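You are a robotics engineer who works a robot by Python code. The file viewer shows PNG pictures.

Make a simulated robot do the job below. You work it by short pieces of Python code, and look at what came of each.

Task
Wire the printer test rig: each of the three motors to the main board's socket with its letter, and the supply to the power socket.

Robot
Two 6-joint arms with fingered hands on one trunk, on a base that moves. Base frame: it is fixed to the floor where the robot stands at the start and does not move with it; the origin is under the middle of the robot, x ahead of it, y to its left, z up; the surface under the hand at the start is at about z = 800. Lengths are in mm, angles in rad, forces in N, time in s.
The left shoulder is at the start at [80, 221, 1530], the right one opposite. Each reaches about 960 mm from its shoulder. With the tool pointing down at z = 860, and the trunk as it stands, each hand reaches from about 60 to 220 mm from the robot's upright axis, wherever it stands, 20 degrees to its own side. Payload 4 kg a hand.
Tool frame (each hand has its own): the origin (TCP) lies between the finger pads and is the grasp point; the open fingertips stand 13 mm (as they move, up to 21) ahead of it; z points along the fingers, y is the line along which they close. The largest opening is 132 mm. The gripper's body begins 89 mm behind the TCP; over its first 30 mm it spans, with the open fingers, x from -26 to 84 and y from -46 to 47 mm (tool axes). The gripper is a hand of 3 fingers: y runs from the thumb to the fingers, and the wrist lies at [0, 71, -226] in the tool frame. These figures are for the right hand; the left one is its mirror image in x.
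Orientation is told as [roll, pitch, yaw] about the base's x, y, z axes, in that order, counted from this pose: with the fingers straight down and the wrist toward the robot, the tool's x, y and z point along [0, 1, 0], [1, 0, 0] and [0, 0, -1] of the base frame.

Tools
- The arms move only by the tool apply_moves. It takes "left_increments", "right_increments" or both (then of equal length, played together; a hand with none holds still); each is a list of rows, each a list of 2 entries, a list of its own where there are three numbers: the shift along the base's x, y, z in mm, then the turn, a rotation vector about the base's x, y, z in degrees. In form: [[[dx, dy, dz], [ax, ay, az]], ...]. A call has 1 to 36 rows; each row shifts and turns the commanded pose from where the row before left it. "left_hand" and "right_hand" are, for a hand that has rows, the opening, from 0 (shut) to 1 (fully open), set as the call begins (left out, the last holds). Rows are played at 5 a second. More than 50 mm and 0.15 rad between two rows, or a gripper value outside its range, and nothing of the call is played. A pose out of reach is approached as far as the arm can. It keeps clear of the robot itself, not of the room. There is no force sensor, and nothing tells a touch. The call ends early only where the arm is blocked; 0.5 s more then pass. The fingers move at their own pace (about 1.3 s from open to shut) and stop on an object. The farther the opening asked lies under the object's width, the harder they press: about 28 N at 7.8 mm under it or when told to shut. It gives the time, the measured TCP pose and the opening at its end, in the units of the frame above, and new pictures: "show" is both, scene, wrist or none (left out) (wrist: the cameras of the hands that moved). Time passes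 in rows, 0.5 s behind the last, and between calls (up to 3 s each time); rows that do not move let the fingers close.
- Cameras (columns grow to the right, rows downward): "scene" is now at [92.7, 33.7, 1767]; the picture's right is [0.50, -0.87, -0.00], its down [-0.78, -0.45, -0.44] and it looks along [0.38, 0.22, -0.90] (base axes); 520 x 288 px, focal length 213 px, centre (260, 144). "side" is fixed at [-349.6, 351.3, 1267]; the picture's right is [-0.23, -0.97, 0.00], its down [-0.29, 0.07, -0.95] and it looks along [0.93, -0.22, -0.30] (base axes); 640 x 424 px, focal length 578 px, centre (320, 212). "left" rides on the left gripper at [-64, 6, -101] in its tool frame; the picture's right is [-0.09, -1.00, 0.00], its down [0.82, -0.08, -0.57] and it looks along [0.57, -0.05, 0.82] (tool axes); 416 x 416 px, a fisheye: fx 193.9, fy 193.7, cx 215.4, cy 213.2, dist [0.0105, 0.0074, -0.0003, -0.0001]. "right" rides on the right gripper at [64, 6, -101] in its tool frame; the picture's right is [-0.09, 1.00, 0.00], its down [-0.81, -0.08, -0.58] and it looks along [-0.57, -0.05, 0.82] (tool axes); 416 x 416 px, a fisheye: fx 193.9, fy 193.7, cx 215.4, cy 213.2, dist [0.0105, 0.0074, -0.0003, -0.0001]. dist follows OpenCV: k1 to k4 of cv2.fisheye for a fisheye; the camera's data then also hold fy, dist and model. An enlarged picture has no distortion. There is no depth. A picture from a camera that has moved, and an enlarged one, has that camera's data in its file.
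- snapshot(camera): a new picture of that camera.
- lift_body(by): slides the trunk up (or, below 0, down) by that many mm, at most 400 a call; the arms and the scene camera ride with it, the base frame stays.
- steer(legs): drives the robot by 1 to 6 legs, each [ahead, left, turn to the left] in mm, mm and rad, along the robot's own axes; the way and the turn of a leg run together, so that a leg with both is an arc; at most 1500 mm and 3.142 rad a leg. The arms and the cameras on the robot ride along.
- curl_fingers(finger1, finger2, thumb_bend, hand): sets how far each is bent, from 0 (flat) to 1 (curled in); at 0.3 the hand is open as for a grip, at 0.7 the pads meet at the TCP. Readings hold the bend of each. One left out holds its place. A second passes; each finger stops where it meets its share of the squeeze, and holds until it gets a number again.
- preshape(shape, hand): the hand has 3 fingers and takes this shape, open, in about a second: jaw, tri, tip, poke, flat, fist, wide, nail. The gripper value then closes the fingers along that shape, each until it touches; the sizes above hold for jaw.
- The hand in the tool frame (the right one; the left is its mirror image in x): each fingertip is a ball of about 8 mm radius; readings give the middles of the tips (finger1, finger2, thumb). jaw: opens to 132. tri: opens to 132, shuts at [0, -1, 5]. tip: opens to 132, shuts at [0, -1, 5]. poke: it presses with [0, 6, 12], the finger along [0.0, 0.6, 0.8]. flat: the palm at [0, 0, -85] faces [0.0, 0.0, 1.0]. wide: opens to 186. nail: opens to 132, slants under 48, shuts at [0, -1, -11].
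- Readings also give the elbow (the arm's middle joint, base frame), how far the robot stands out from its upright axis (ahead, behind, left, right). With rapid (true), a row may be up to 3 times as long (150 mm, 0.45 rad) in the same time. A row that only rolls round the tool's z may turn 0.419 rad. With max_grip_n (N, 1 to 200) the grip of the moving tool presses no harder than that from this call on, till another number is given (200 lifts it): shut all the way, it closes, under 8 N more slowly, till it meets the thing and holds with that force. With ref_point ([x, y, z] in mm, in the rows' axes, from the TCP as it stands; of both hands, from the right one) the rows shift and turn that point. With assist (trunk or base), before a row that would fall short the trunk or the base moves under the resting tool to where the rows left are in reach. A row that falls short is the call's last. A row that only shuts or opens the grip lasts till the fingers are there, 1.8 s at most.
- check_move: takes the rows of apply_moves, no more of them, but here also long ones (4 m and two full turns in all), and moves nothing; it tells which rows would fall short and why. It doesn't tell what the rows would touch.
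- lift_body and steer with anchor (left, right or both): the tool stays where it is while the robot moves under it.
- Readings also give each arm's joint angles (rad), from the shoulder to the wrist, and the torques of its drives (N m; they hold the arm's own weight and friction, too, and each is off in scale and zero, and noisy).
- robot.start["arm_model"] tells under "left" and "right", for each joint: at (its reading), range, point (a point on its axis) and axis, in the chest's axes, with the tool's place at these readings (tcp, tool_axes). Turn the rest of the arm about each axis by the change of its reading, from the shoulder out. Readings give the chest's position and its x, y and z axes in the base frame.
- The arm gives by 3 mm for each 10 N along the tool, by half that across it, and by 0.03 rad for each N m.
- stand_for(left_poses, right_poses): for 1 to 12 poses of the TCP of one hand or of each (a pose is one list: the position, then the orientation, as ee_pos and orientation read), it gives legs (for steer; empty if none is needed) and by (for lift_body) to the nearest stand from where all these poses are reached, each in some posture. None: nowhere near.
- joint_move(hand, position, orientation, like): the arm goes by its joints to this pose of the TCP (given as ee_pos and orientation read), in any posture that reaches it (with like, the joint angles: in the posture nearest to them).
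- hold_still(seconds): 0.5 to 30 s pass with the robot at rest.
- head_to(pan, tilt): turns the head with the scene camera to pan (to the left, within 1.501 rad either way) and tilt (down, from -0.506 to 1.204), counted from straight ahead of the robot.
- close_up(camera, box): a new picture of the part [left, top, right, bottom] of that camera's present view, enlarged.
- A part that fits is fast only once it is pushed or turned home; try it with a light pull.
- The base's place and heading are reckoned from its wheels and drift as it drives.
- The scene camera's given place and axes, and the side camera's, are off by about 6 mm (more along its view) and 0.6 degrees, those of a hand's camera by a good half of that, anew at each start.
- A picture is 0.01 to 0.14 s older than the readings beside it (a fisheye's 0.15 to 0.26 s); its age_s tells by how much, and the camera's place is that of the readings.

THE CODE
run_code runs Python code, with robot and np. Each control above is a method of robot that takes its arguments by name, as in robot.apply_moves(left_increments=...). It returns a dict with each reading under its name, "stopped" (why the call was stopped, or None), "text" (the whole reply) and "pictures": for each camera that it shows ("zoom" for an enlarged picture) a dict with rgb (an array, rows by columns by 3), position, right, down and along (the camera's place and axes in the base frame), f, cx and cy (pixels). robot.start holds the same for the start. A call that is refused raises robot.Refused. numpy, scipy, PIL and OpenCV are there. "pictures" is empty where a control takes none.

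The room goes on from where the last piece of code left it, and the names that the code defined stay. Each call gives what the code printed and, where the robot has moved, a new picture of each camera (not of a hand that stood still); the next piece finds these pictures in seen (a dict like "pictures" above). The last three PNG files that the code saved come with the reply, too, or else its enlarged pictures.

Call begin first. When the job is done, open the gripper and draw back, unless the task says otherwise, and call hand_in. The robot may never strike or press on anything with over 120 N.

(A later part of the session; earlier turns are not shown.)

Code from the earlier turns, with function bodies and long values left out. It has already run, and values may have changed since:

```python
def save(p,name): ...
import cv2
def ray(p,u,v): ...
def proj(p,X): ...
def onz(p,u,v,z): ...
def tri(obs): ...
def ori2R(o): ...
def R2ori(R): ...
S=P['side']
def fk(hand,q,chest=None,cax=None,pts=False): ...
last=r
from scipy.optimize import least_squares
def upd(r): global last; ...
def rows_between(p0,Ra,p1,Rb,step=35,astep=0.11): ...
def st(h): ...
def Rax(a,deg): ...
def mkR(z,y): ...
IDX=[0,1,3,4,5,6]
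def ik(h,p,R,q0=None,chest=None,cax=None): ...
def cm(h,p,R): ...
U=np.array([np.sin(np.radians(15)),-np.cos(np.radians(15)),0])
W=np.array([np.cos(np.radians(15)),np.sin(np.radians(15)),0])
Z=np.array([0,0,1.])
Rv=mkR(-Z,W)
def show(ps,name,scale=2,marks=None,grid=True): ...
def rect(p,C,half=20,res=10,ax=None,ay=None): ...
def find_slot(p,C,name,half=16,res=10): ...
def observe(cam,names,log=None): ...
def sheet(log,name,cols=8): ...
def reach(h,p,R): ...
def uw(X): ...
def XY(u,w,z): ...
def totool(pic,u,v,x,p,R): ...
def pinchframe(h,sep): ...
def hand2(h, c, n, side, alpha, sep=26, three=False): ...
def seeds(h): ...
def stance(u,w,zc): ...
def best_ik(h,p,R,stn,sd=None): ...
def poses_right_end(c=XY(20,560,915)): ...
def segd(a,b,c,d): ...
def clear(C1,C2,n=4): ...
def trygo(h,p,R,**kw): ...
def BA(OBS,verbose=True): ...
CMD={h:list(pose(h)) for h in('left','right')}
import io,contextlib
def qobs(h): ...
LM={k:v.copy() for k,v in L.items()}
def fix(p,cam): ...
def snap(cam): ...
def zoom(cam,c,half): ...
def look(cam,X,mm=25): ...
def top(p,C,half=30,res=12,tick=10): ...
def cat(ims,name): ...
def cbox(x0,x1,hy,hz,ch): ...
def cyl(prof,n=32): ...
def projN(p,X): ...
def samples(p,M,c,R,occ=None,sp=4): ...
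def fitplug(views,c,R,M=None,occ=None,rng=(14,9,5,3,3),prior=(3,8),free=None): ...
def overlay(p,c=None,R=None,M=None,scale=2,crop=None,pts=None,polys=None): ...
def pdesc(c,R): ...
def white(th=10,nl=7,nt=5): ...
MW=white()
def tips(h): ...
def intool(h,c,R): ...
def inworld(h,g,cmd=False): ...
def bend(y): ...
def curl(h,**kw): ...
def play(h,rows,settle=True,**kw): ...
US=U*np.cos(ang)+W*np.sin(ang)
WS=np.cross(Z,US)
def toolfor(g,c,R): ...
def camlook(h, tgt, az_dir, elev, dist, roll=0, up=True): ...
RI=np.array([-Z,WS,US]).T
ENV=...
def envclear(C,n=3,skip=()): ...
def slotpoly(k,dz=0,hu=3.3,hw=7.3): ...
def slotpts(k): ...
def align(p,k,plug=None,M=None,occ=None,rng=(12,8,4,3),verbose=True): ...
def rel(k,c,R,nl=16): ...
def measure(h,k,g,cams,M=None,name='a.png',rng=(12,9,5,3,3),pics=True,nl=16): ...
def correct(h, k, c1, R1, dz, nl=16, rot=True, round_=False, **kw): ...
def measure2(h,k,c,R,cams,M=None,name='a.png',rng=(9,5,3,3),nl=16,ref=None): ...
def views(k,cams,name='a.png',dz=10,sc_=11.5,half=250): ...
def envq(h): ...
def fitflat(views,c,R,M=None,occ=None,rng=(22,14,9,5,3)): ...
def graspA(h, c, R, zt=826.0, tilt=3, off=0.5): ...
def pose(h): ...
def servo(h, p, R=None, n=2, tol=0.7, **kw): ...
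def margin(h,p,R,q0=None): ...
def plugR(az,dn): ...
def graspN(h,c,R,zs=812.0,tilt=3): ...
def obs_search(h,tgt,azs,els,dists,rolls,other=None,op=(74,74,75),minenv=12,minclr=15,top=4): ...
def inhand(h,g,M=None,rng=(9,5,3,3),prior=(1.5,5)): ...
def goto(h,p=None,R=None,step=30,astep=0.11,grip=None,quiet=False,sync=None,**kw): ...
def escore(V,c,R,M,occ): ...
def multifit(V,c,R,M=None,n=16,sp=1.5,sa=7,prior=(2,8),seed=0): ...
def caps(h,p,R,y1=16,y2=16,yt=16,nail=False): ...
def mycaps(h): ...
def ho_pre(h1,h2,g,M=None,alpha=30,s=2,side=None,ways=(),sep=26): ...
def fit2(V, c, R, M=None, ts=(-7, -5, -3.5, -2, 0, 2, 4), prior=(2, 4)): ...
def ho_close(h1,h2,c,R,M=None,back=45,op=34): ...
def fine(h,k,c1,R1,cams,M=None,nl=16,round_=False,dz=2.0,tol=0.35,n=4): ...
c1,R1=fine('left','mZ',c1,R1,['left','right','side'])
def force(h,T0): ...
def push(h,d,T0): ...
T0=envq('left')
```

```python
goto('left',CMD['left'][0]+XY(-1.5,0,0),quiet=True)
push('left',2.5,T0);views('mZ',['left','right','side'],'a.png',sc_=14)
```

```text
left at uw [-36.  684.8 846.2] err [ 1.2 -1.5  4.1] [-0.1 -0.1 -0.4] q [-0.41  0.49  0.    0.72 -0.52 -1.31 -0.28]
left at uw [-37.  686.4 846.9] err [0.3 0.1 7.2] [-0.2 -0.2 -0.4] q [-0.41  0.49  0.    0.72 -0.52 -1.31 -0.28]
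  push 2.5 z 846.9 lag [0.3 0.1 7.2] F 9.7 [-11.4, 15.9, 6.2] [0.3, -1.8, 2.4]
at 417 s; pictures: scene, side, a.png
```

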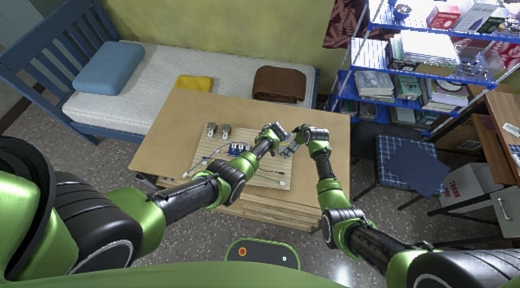

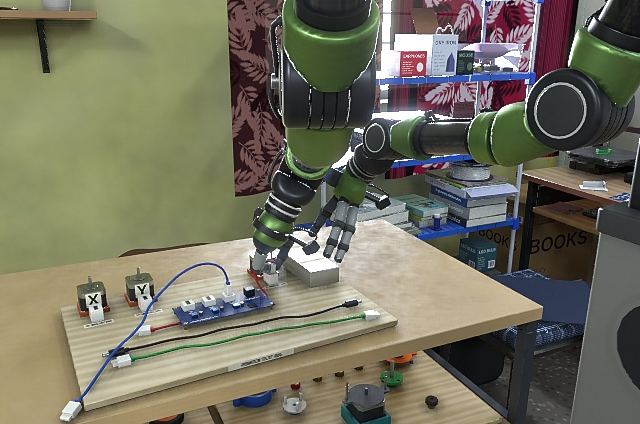

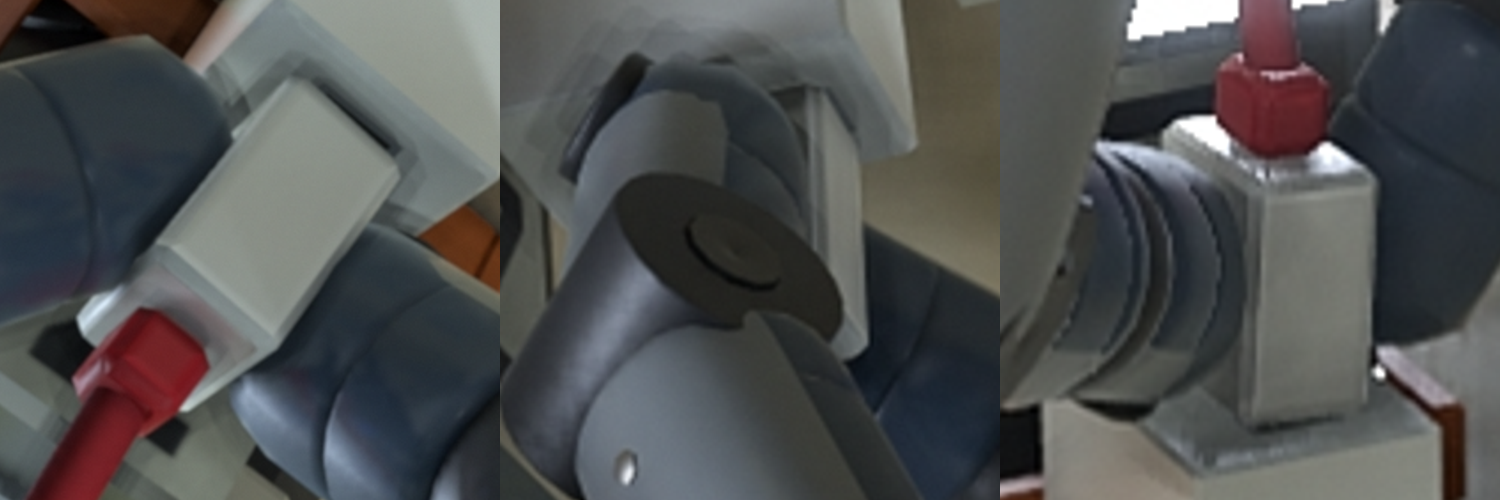

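```python
goto('left',CMD['left'][0]+XY(0,0,6.5),quiet=True,step=2);print(force('left',T0))
curl('left',finger1=bend(22),thumb_bend=bend(17));upd(robot.hold_still(seconds=0.7))
def seat(k,cams,M=None,nl=16,name='a.png',az=0):
    M=M or MW;V=[look(cam,LM[k]+10*Z,24) for cam in cams]
    c0=LM[k]+(9.3 if M is MW else 11.3)*Z
    c1,R1,qf=multifit(V,c0,RI,[M[0],M[2]],n=6,sp=0.5,sa=2,prior=(1.5,4));print(k,rel(k,c1,R1,nl),qf)
    cat([overlay(v,scale=14/(v['f']/np.linalg.norm(c1-v['position'])),crop=(c1,250)) for v in V],name)
    return c1,R1
seat('mZ',['left','right','side']);
```

```text
1.6
left tips [[-12.2, 23.3, 4.9], [11.2, 59.4, 6.2], [-0.2, -18.5, 4.1]] [0.6, 0.38, 0.64]
mZ tip du -0.38 dw 0.25 dz -7.04 | tilt u -2.2 w -1.0 yaw 1.2 (207, 0.51, 0.82, 0.8)
at 421 s; pictures: scene, left, side, a.png
```

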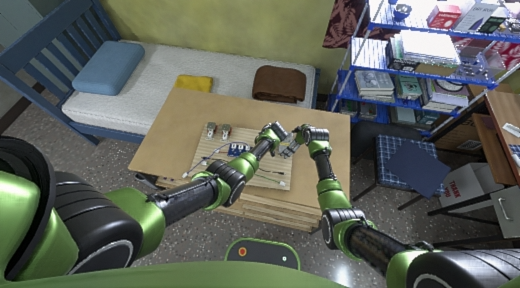

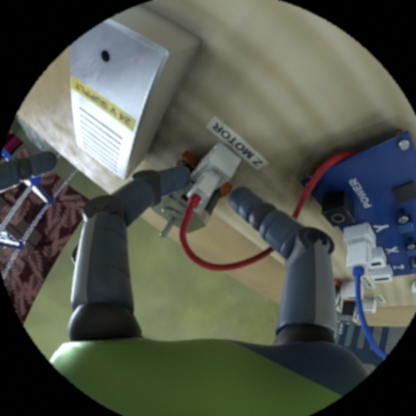

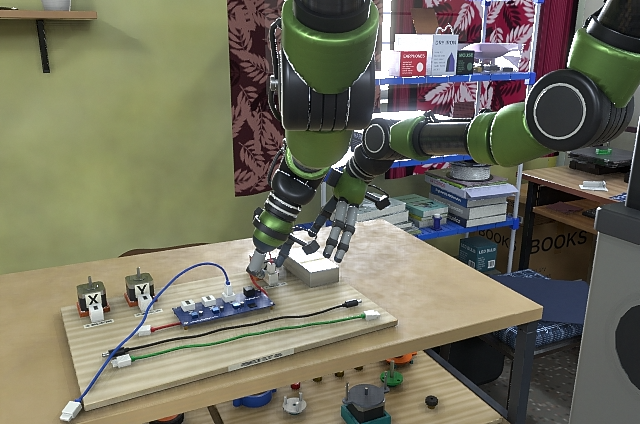

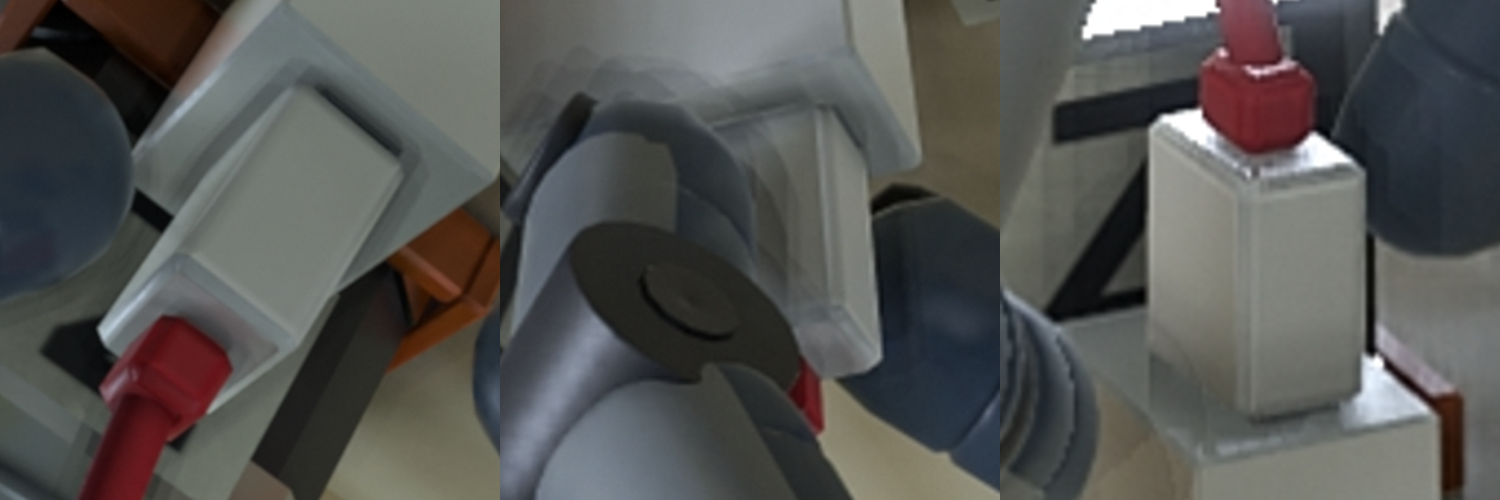

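```python
def repress(h,k,cams,alpha=33,s=3.5,sep=24,cz=9.0,M=None,nl=16,pushd=5,pull=2.6):
    p2,R2=hand2(h,LM[k]+(cz+s)*Z,-Z,-WS,alpha,sep)
    servo(h,p2,R2,step=4)
    curl(h,finger1=0.655,thumb_bend=0.655);curl(h,finger1=0.74,thumb_bend=0.715);upd(robot.hold_still(seconds=0.5))
    T0=envq(h);push(h,pushd,T0);views(k,cams,'a.png',sc_=14)
    push(h,-pushd,T0);push(h,-pull,T0);views(k,cams,'b.png',sc_=14)
    push(h,pull+1,T0)
    curl(h,finger1=bend(19),thumb_bend=bend(19));upd(robot.hold_still(seconds=0.7))
curl('left',finger1=bend(19),thumb_bend=bend(19))
CMD['left'][0]=pose('left')[0]
repress('left','mZ',['left','side'])
seat('mZ',['left','right','side'],name='c.png');
```

```text
left tips [[-12.4, 19.3, 4.9], [11.2, 59.4, 6.2], [0.8, -19.6, 3.7]] [0.63, 0.38, 0.63]
left servo at [-31.3 689.9 852. ] err [-0.4  0.4 -0.1] q [-0.46  0.56  0.    0.62 -0.62 -1.35 -0.22]
left tips [[-11.7, 16.3, 5.4], [11.2, 59.4, 6.2], [0.3, -17.7, 3.6]] [0.65, 0.38, 0.64]
left tips [[-11.9, 9.5, 4.0], [11.2, 59.4, 6.2], [-0.1, -8.5, 3.9]] [0.7, 0.38, 0.7]
left at uw [-29.4 691.1 851.6] err [1.4 1.9 3.4] [ 0.2 -0.2 -0.3] q [-0.46  0.57  0.    0.58 -0.62 -1.34 -0.21]
  push 5 z 851.6 lag [1.4 1.9 3.4] F 8.5 [-12.3, 6.5, 1.7] [-0.1, -11.5, 3.3]
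  push -5 z 853.3 lag [0.1 0.3 0.1] F 4.1 [-11.7, 9.2, 3.4] [0.7, -8.5, 5.1]
  push -2.6 z 854.0 lag [ 1.2  0.9 -1.8] F -3.3 [-11.7, 9.2, 3.4] [0.7, -8.5, 5.1]
  push 3.6 z 853.7 lag [1.2 0.8 1.5] F 4.7 [-11.7, 9.2, 3.4] [0.7, -8.5, 5.1]
left tips [[-11.7, 19.2, 6.2], [11.2, 59.4, 6.2], [-0.5, -21.1, 4.5]] [0.63, 0.38, 0.63]
mZ tip du 0.24 dw -0.09 dz -7.35 | tilt u -1.7 w -1.6 yaw -2.9 (218, 0.48, 0.79, 0.78)
at 437 s; pictures: scene, left, side, a.png, b.png, c.png
```

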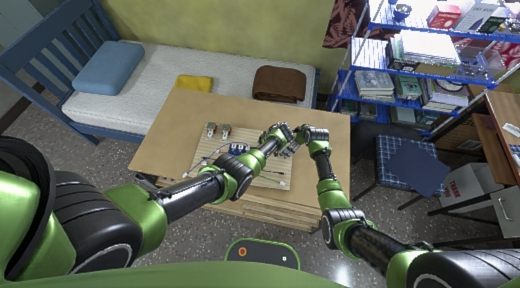

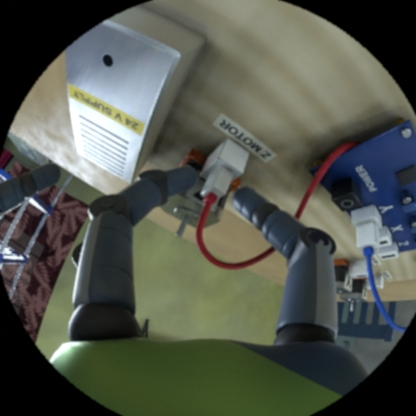

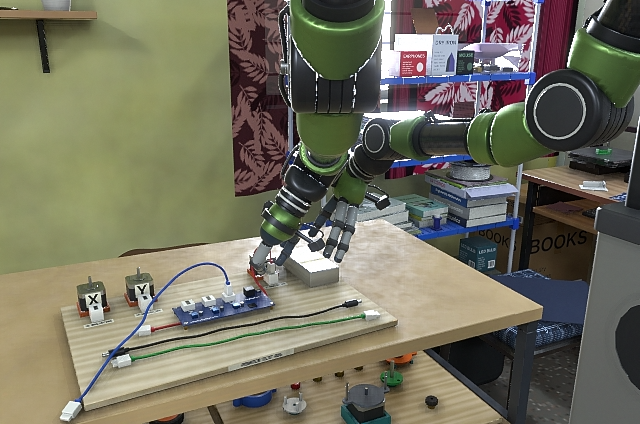

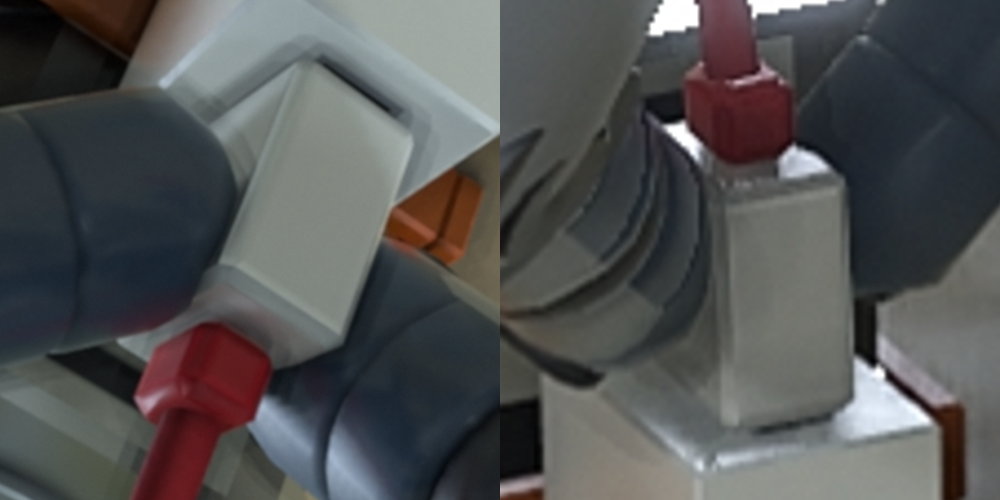

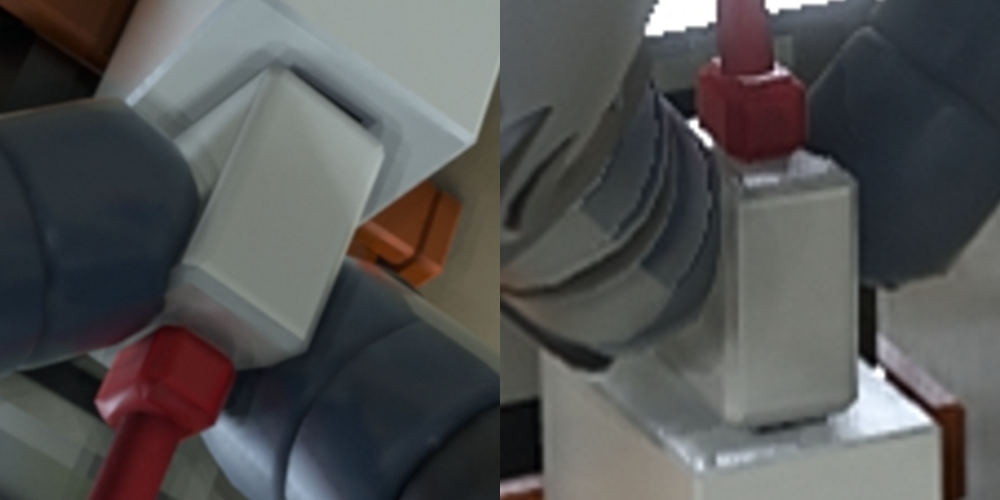

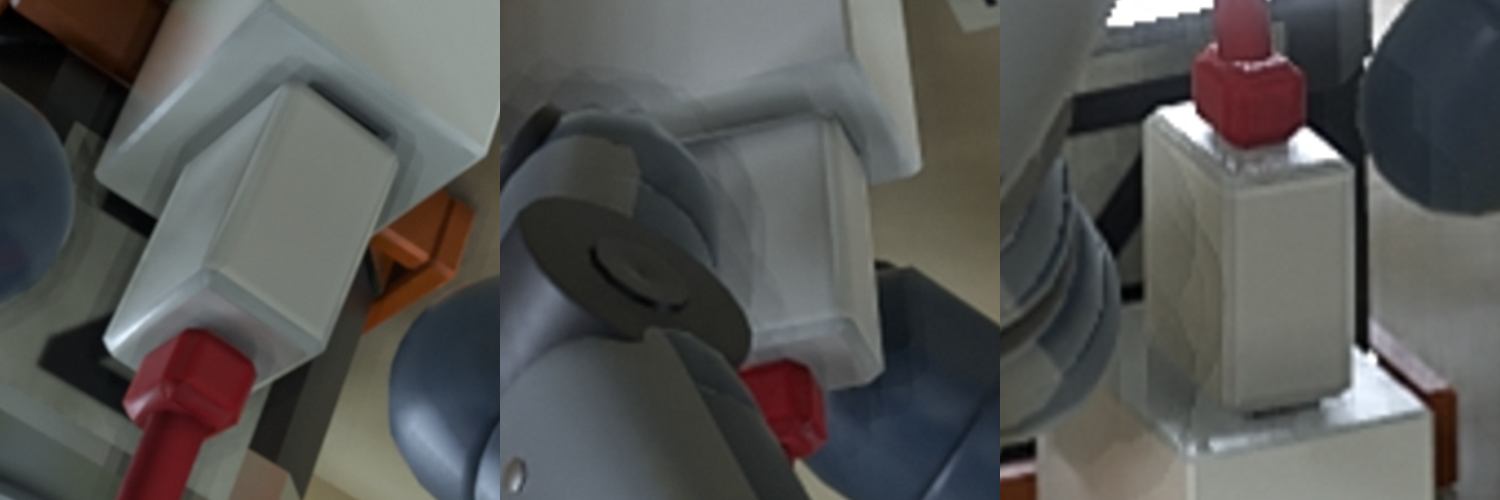

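```python
trygo('right',CMD['right'][0]+XY(70,-40,70),Rax(Z,-15)@CMD['right'][1])
goto('left',CMD['left'][0]+XY(0,-24,14),step=5)
s1=snap('left')
goto('left',CMD['left'][0]+XY(12,-35,35),step=8)
s2=snap('left')
goto('left',CMD['left'][0]+XY(0,-40,50),step=15)
show([s1,s2],'a.png',1.2,grid=False)
show(look('side',XY(-60,640,850),90),'b.png',1.5,grid=False)
```

```text
right at uw [137.4 621.1 955.2] err [-1.4 -0.4  0.4] [ 0.3 -0.1  0.4] q [-0.09  0.04  0.    1.65 -0.05 -0.91 -2.36]
left at uw [-32.7 665.5 866.4] err [-1.9  0.2  0.2] [ 0.1  0.3 -0.4] q [-0.48  0.42  0.    0.88 -0.6  -1.48 -0.29]
left at uw [-19.5 630.4 901.7] err [0.4 0.1 0.4] [ 0.1  0.1 -0.2] q [-0.53  0.3   0.    1.18 -0.59 -1.64 -0.34]
left at uw [-20.2 589.4 951.3] err [-0.5 -1.  -0.2] [ 0.1  0.1 -0.1] q [-0.58  0.18  0.    1.48 -0.6  -1.82 -0.41]
at 446 s; pictures: scene, right, left, side, a.png, b.png
```

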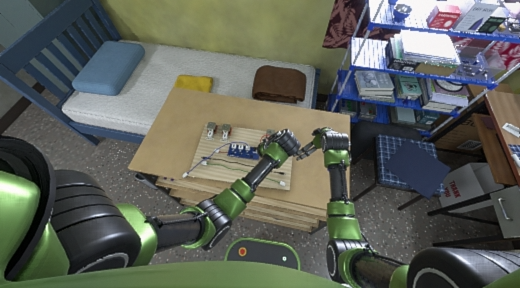

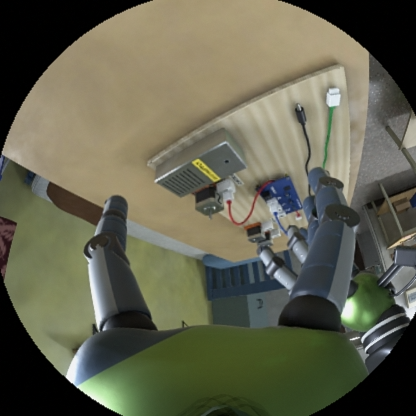

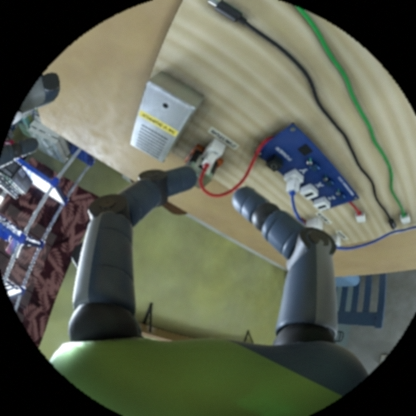

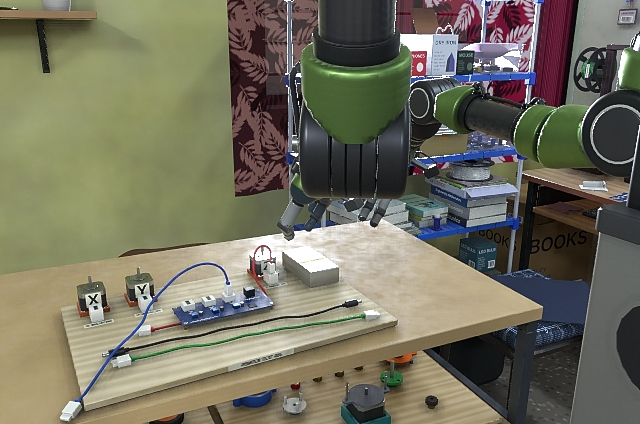

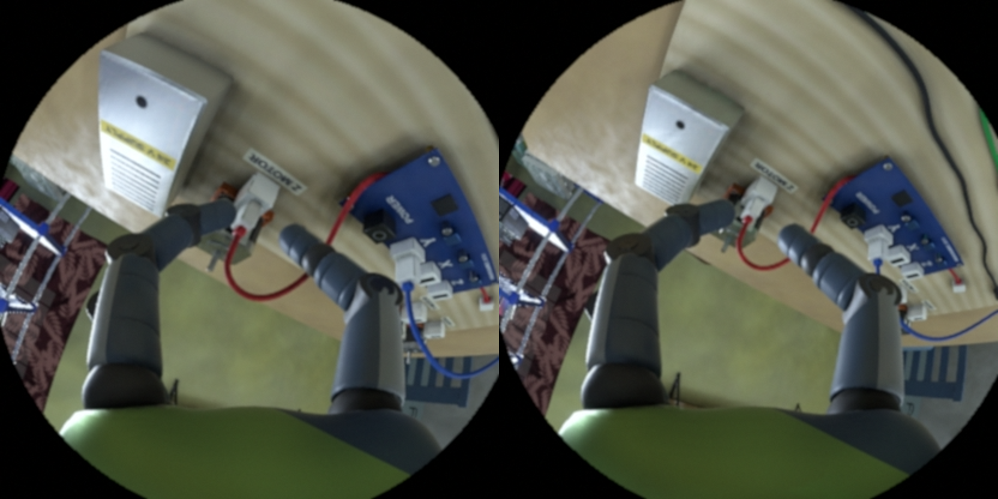

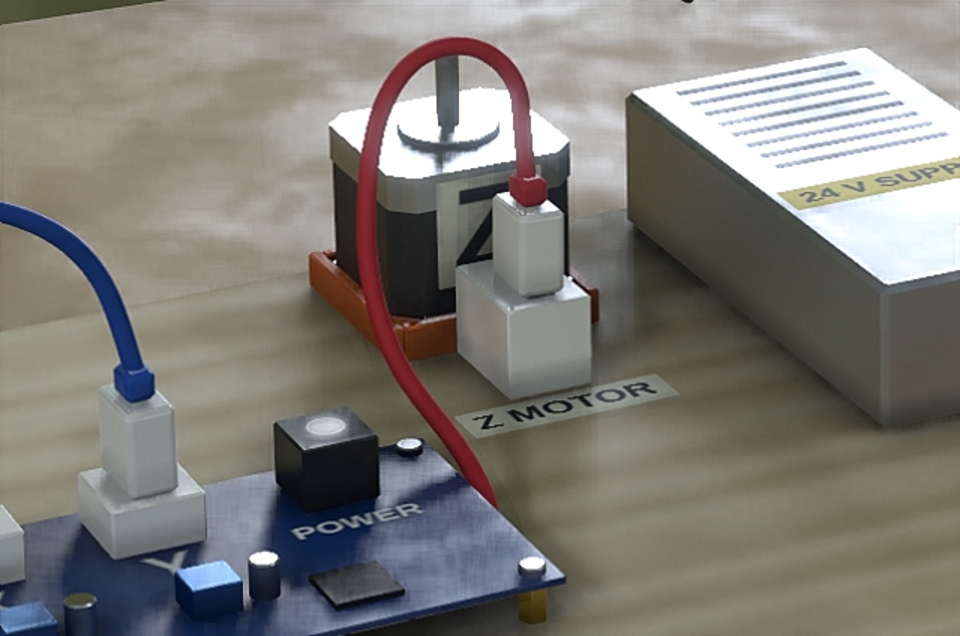

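```python
trygo('left',XY(-120,520,1000),Rax(U,10)@CMD['left'][1])
trygo('left',XY(-300,480,1020),CMD['left'][1])
r=upd(robot.head_to(pan=1.5,tilt=0.95));show(r['pictures']['scene'],'a.png',2,grid=False)
print(r['stands out'],r['robot x, y, heading'],r['chest position'])
show(snap('right'),'b.png',2,grid=False)
```

```text
left at uw [-121.   519.5  999.8] err [-1.  -0.5 -0.2] [ 0.  0. -0.] q [-0.49 -0.19  0.    1.98 -0.69 -1.74 -0.47]
left at uw [-299.2  480.7 1019.3] err [ 0.8  0.7 -0.7] [ 0.1 -0.   0.1] q [ 0.15 -0.38  0.    2.19 -0.55 -1.39 -0.98]
[664.0, 290.0, 377.0, 298.0] [45.3, -5.7, 0.263] [45.1, -7.8, 1529.3]
at 452 s; pictures: scene, left, side, a.png, b.png
```

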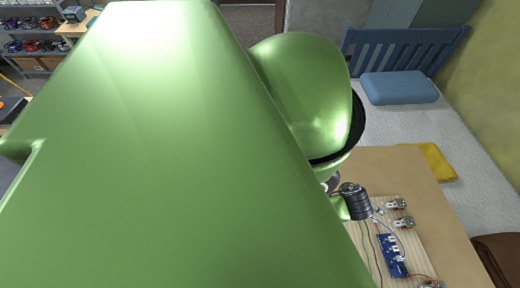

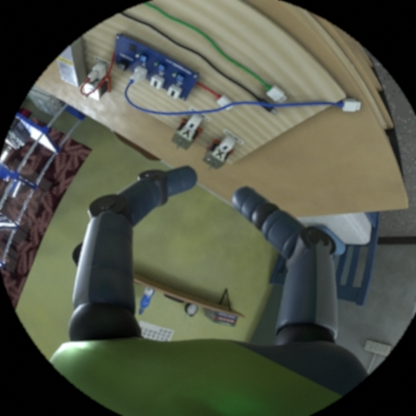

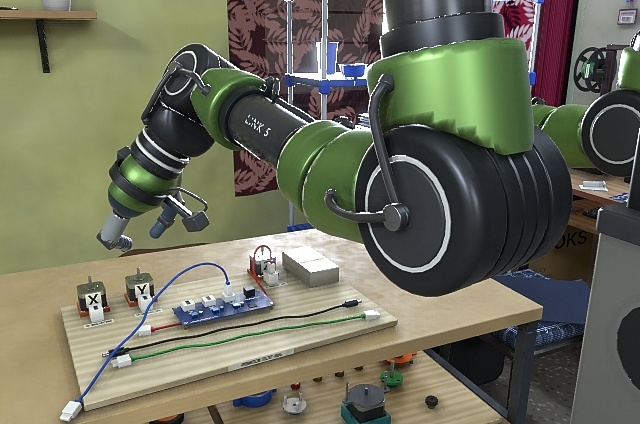

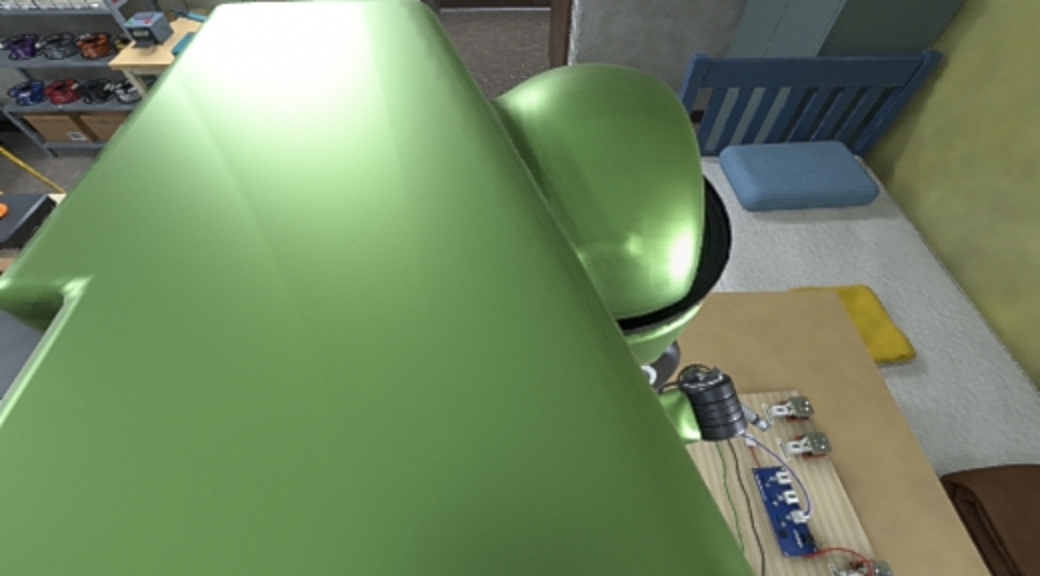

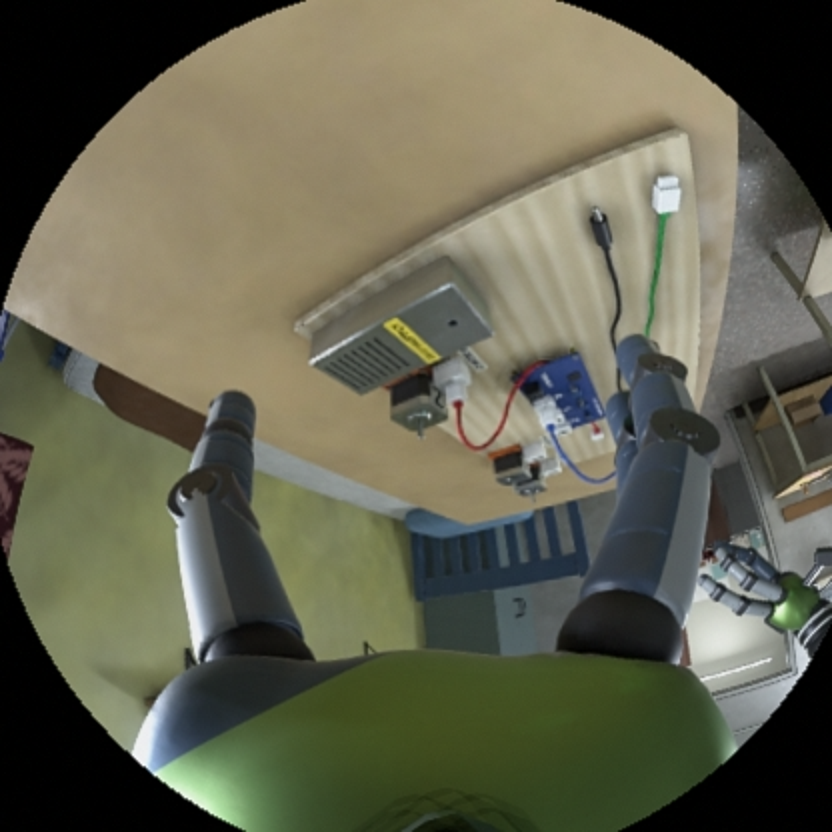

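```python
upd(robot.head_to(pan=0.0,tilt=1.05))
upd(robot.preshape(shape='jaw',hand='left'))
RAL=mkR(-Z,-W)
for p,R in [(XY(-380,470,1000),Rax(U,15)@Rax(Z,-100)@Rv),(XY(-400,400,980),Rax(Z,-165)@Rv),(XY(-420,330,980),Rax(U,-12)@Rax(Z,-165)@Rv@Rax([0,1,0],-25))]:
    trygo('left',p,R)
pl=snap('left');print(uw(pl['position']),uw(pl['along']))
pts=[XY(u,w,0) for u in(-300,-450,-620) for w in(-250,0,200,330)]
overlay(pl,scale=2.2,pts=pts+[S['position']]).save('a.png')
```

```text
left at uw [-379.9  471.  1000.3] err [0.1 1.  0.3] [-0.3 -0.   0.4] q [ 0.36 -0.2   0.    2.06 -0.52 -1.28 -2.01]
NO: left hand would fall short: row 6, 7, 8, 9 (row 6: joint 6 at its end (1 is at the shoulder); short by 4.0 mm and 0.052 rad; another posture of the arm reaches the last pose; with assist the robot looks for a place from which the rows are in reach)
NO: left hand would fall short: row 8, 9, 10, 11 (row 8: joint 6 at its end (1 is at the shoulder); short by 13.0 mm and 0.122 rad; another posture of the arm reaches the last pose; with assist the robot looks for a place from which the rows are in reach)
[-385.191  384.416 1084.229] [ 0.041  0.763 -0.645]
at 459 s; pictures: scene, left, side, a.png
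```

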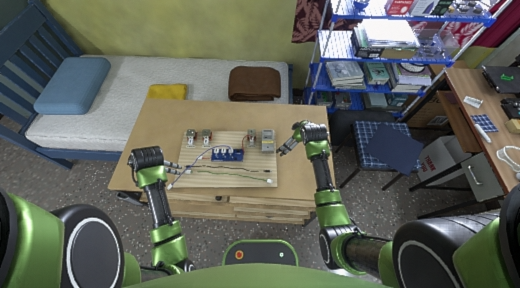

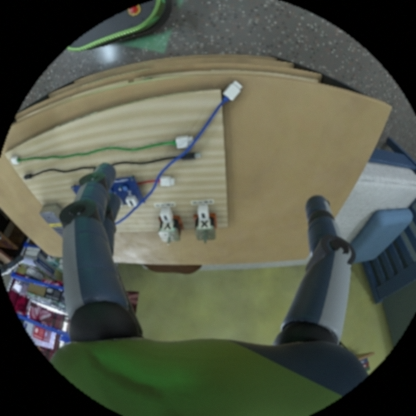

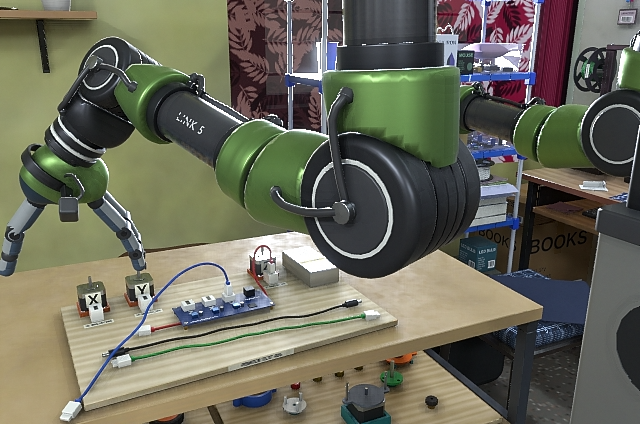

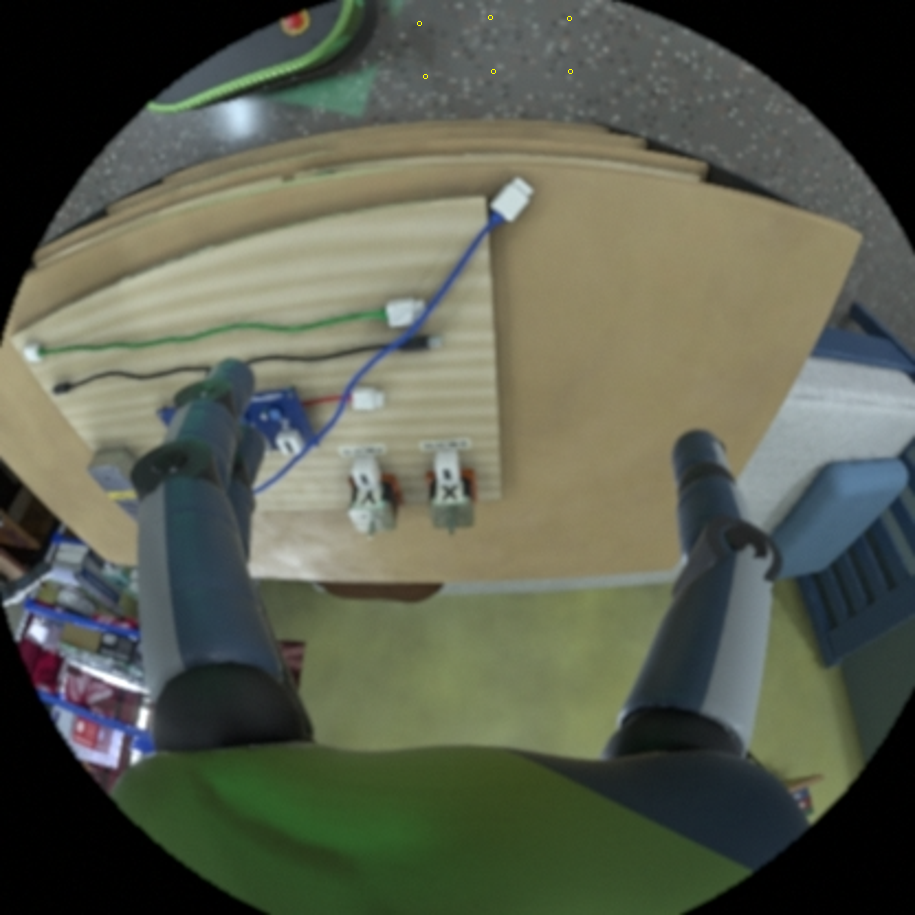

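```python
for p,R in [(XY(100,480,1000),Rax(Z,150)@Rv),(XY(60,400,1000),Rax(U,-20)@Rax(Z,165)@Rv)]:
    trygo('right',p,R)
pr_=snap('right');print(uw(pr_['position']),uw(pr_['along']))
pts=[XY(u,w,0) for u in(-300,-450,-620) for w in(-280,0,200)]
overlay(pr_,scale=2.4,pts=pts+[S['position']]).save('a.png')
```

```text
right at uw [  99.5  479.5 1000.9] err [-0.5 -0.5  0.9] [ 0.1 -0.2 -0.1] q [-0.52 -0.08  0.    1.98 -0.6  -1.51 -2.17]
right at uw [  62.   400.  1000.1] err [2.  0.  0.1] [-0.1 -0.   0.2] q [-0.58 -0.05  0.    1.98 -0.33 -1.73 -2.41]
[ 125.427  413.562 1110.164] [-0.541 -0.087 -0.836]
at 463 s; pictures: scene, right, side, a.png
```

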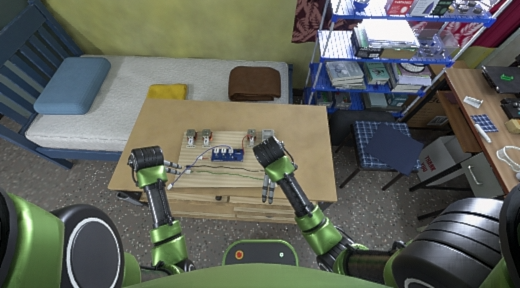

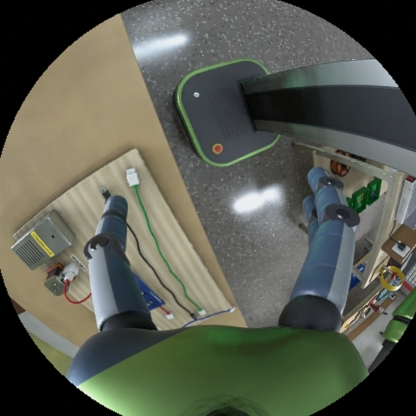

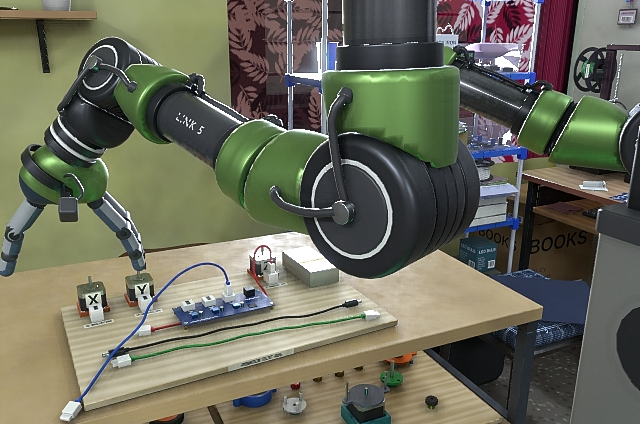

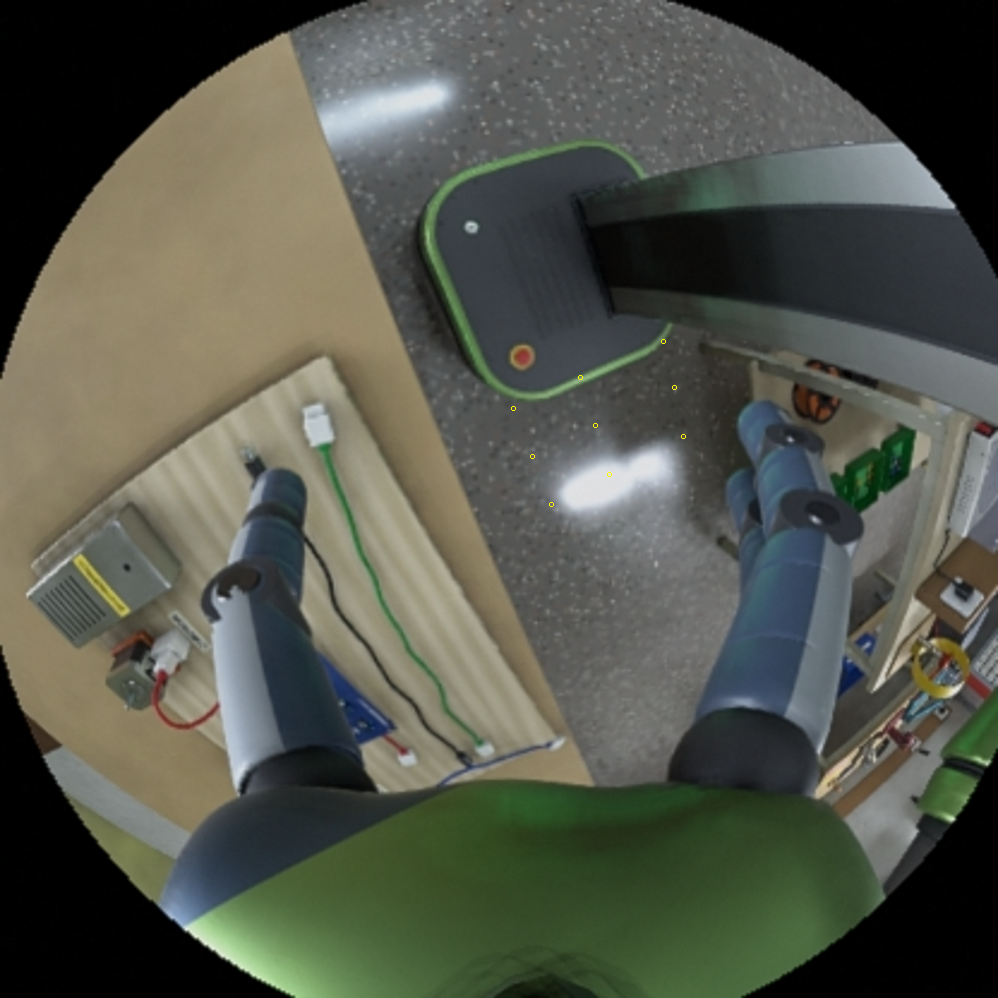

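```python
b1=uw(onz(pr_,705/2.4,347/2.4,0));b2=uw(onz(pr_,722/2.4,540/2.4,0));print(b1,b2,uw(onz(pr_,945/2.4,415/2.4,750)),uw(onz(pr_,875/2.4,688/2.4,750)))
if max(b1[1],b2[1])<-370:
    trygo('right',XY(150,470,1010),Rax(U,15)@Rax(Z,100)@Rv)
    r=upd(robot.steer(legs=[[0,335,0]]));print(r['robot x, y, heading'],uw(r['chest position']))
    upd(robot.hold_still(seconds=0.7))
    for h in('left','right'): CMD[h]=list(pose(h));print(h,uw(CMD[h][0]))
```

```text
[-373.948 -426.007    0.   ] [-1139.715  -385.785     0.   ] [-362.349 -473.027  750.   ] [-1444.133  -524.925   750.   ]
right at uw [ 148.9  471.2 1008.9] err [-1.1  1.2 -1.1] [-0.1  0.1 -0. ] q [-0.51 -0.14  0.    2.03 -0.82 -1.84 -1.39]
[-42.6, 311.7, 0.26] [-312.924   38.399 1529.5  ]
left [-708.515  468.814  998.301]
right [-179.326  467.297 1008.747]
at 470 s; pictures: scene, right, left, side
```

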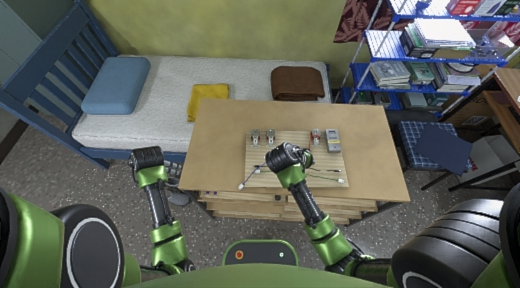

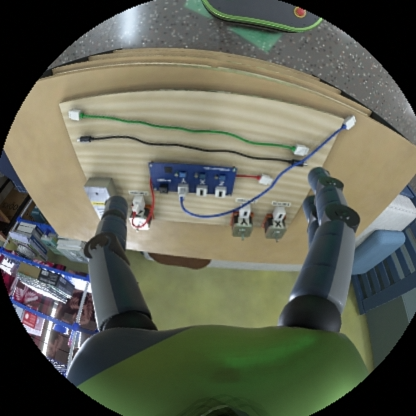

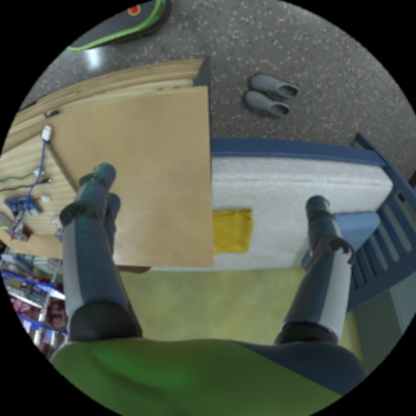

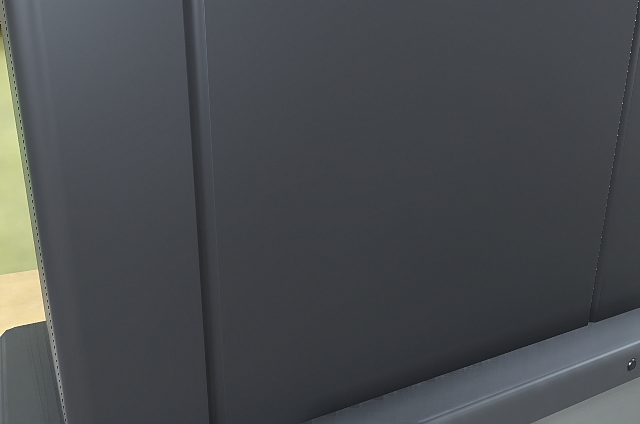

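```python
LM0={k:v.copy() for k,v in LM.items()};ENV0={k:(np.array(a,float),np.array(b,float)) for k,(a,b) in ENV.items()}
REL=[]
def relobs(cam,keys,log):
    p=snap(cam)
    for k in keys:
        d=LM[k]-p['position'];ang=np.degrees(np.arccos(d@p['along']/np.linalg.norm(d)))
        if ang>42 or np.linalg.norm(d)>330: continue
        z=zoom(cam,proj(p,LM[k]),35);X,im=find_slot(z,LM[k],k);log.append(cv2.resize(im,(120,120)))
        if X is not None: REL.append((k,X));print(cam,k,uw(X-LM[k])[:2].round(1),end='; ')
    print()
def relocate():
    global US,WS,RI
    A=np.array([LM0[k][:2] for k,_ in REL]);B=np.array([X[:2] for _,X in REL]);a0=A.mean(0)
    def f(x):
        c,s=np.cos(x[2]),np.sin(x[2]);return np.r_[((A-a0)@np.array([[c,s],[-s,c]])+a0+x[:2]-B).ravel(),x[2]*60]
    x=least_squares(f,[0,0,0],loss='soft_l1').x;c,s=np.cos(x[2]),np.sin(x[2])
    print('shift',uw([x[0],x[1],0]).round(1),'deg',np.degrees(x[2]).round(2),'rms',np.std(f(x)).round(2))
    T=lambda P:np.r_[(P[:2]-a0)@np.array([[c,s],[-s,c]])+a0+x[:2],P[2]]
    for k in LM: LM[k]=T(LM0[k])
    for k,(lo,hi) in ENV0.items():
        m=XY(*((lo+hi)/2));d=uw(T(m)-m);ENV[k]=(lo+d,hi+d)
    US=Rax(Z,0.2+np.degrees(x[2]))@U;WS=np.cross(Z,US);RI=np.array([-Z,WS,US]).T
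log=[]
if trygo('right',XY(-200,590,975),Rax(U,5)@Rax(Z,90)@Rv): relobs('right',['bZ','bX','bP','mX','mY'],log)
if trygo('right',XY(-60,600,975),Rax(U,5)@Rax(Z,100)@Rv): relobs('right',['bZ','bX','bP','sup'],log)
trygo('left',XY(-480,520,980),Rax(Z,-120)@Rv)
if trygo('left',XY(-340,640,940),Rax(Z,-170)@Rv@Rax([0,1,0],-20)): relobs('left',['bZ','bX','bP','mX','mY'],log)
relocate();sheet(log,'a.png')
for k in LM: print(k,uw(LM[k]).round(1))
```

```text
right at uw [-200.5  590.6  976.4] err [-0.5  0.6  1.4] [-0.1  0.  -0.1] q [-0.38  0.29  0.    1.45 -0.71 -1.88 -1.34]
right bZ [ 5.9 -1.1]; right bX [ 5.8 -1.4]; right bP [ 5.8 -1.7]; right mX [ 7.  -0.9]; right mY [ 6.5 -0.9]; 
right at uw [-59.6 600.1 973.4] err [ 0.4  0.1 -1.6] [-0.2 -0.  -0.1] q [-0.08  0.19  0.    1.58 -0.7  -1.6  -1.71]
right bZ [ 6.9 -1.3]; right bX [ 6.7 -1.5]; right bP [ 6.3 -1.8]; right sup [ 6.2 -2.5]; 
left at uw [-480.4  521.9  981.3] err [-0.4  1.9  1.3] [ 0.1 -0.2 -0. ] q [-0.3   0.02  0.    1.82 -0.68 -1.63 -1.91]
left at uw [-339.8  641.3  941.2] err [0.2 1.3 1.2] [-0.1 -0.   0.3] q [-0.54  0.47  0.    1.04 -0.73 -1.21 -2.39]
left bZ [ 7.6 -0.5]; left bX [ 7.6 -0.6]; left mX [ 8.2 -0.1]; left mY [ 8.1 -0.2]; 
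shift [ 6.8 -1.2  0. ] deg -0.34 rms 0.57
bZ [-197.2  633.9  832.7]
bX [-161.2  633.9  832.7]
bY [-125.1  633.7  832.7]
bP [-87.2 633.7 835.6]
mX [-336.2  686.3  832.8]
mY [-256.2  686.   832.7]
mZ [-21.3 685.3 832.9]
sup [ 61.2 642.1 845. ]
at 480 s; pictures: scene, right, left, side, a.png
```

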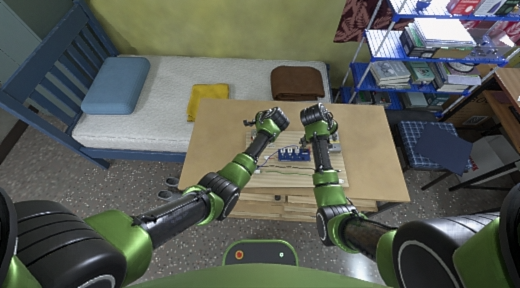

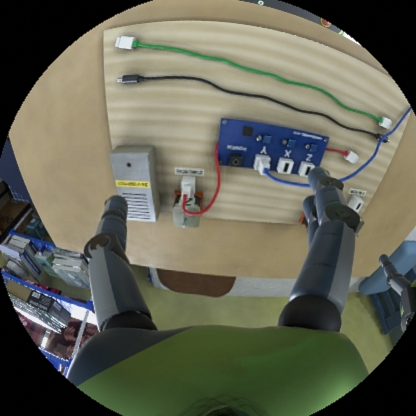

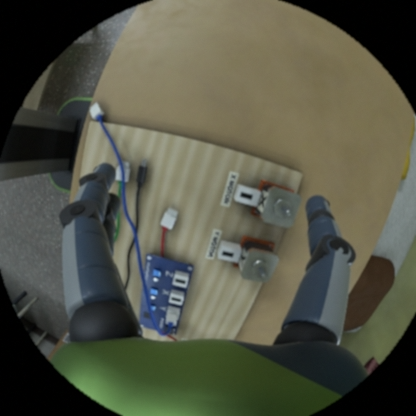

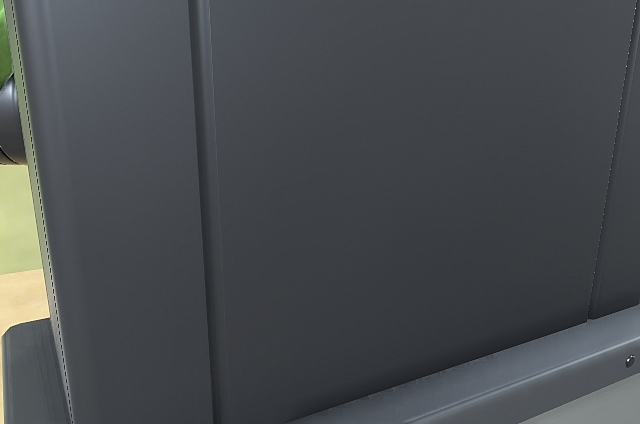

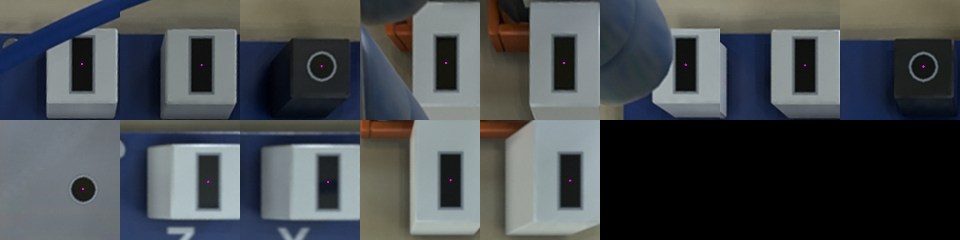

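```python
trygo('left',XY(-420,520,960),Rax(Z,-135)@Rv)
trygo('left',XY(-395,455,885),Rax(Z,-127)@Rv@Rax([0,1,0],-22))
trygo('right',XY(-200,470,950),Rax(U,10)@Rax(Z,130)@Rv@Rax([0,1,0],-15))
zl=look('left',XY(-392,442,808),40);zr=look('right',XY(-392,442,808),40)
cat([top(zl,XY(-392,442,810),35,10),overlay(zr,scale=1.6)],'a.png');print(uw(zl['position']),uw(zr['position']))
```

```text
left at uw [-420.8  520.   960.3] err [-0.8  0.   0.3] [-0.1  0.2 -0.2] q [-0.43  0.02  0.    1.75 -0.65 -1.5  -1.98]
left at uw [-394.6  454.6  884.7] err [ 0.4 -0.4 -0.3] [ 0.2  0.  -0.1] q [-0.6   0.16  0.    1.31 -0.74 -1.75 -1.8 ]
right at uw [-197.   469.5  950.9] err [ 3.  -0.5  0.9] [ 0.1 -0.  -0.1] q [-0.5  -0.33  0.    1.98 -0.78 -1.18 -1.5 ]
[-401.144  436.015 1004.01 ] [-142.748  378.816 1022.747]
at 487 s; pictures: scene, right, left, side, a.png
```

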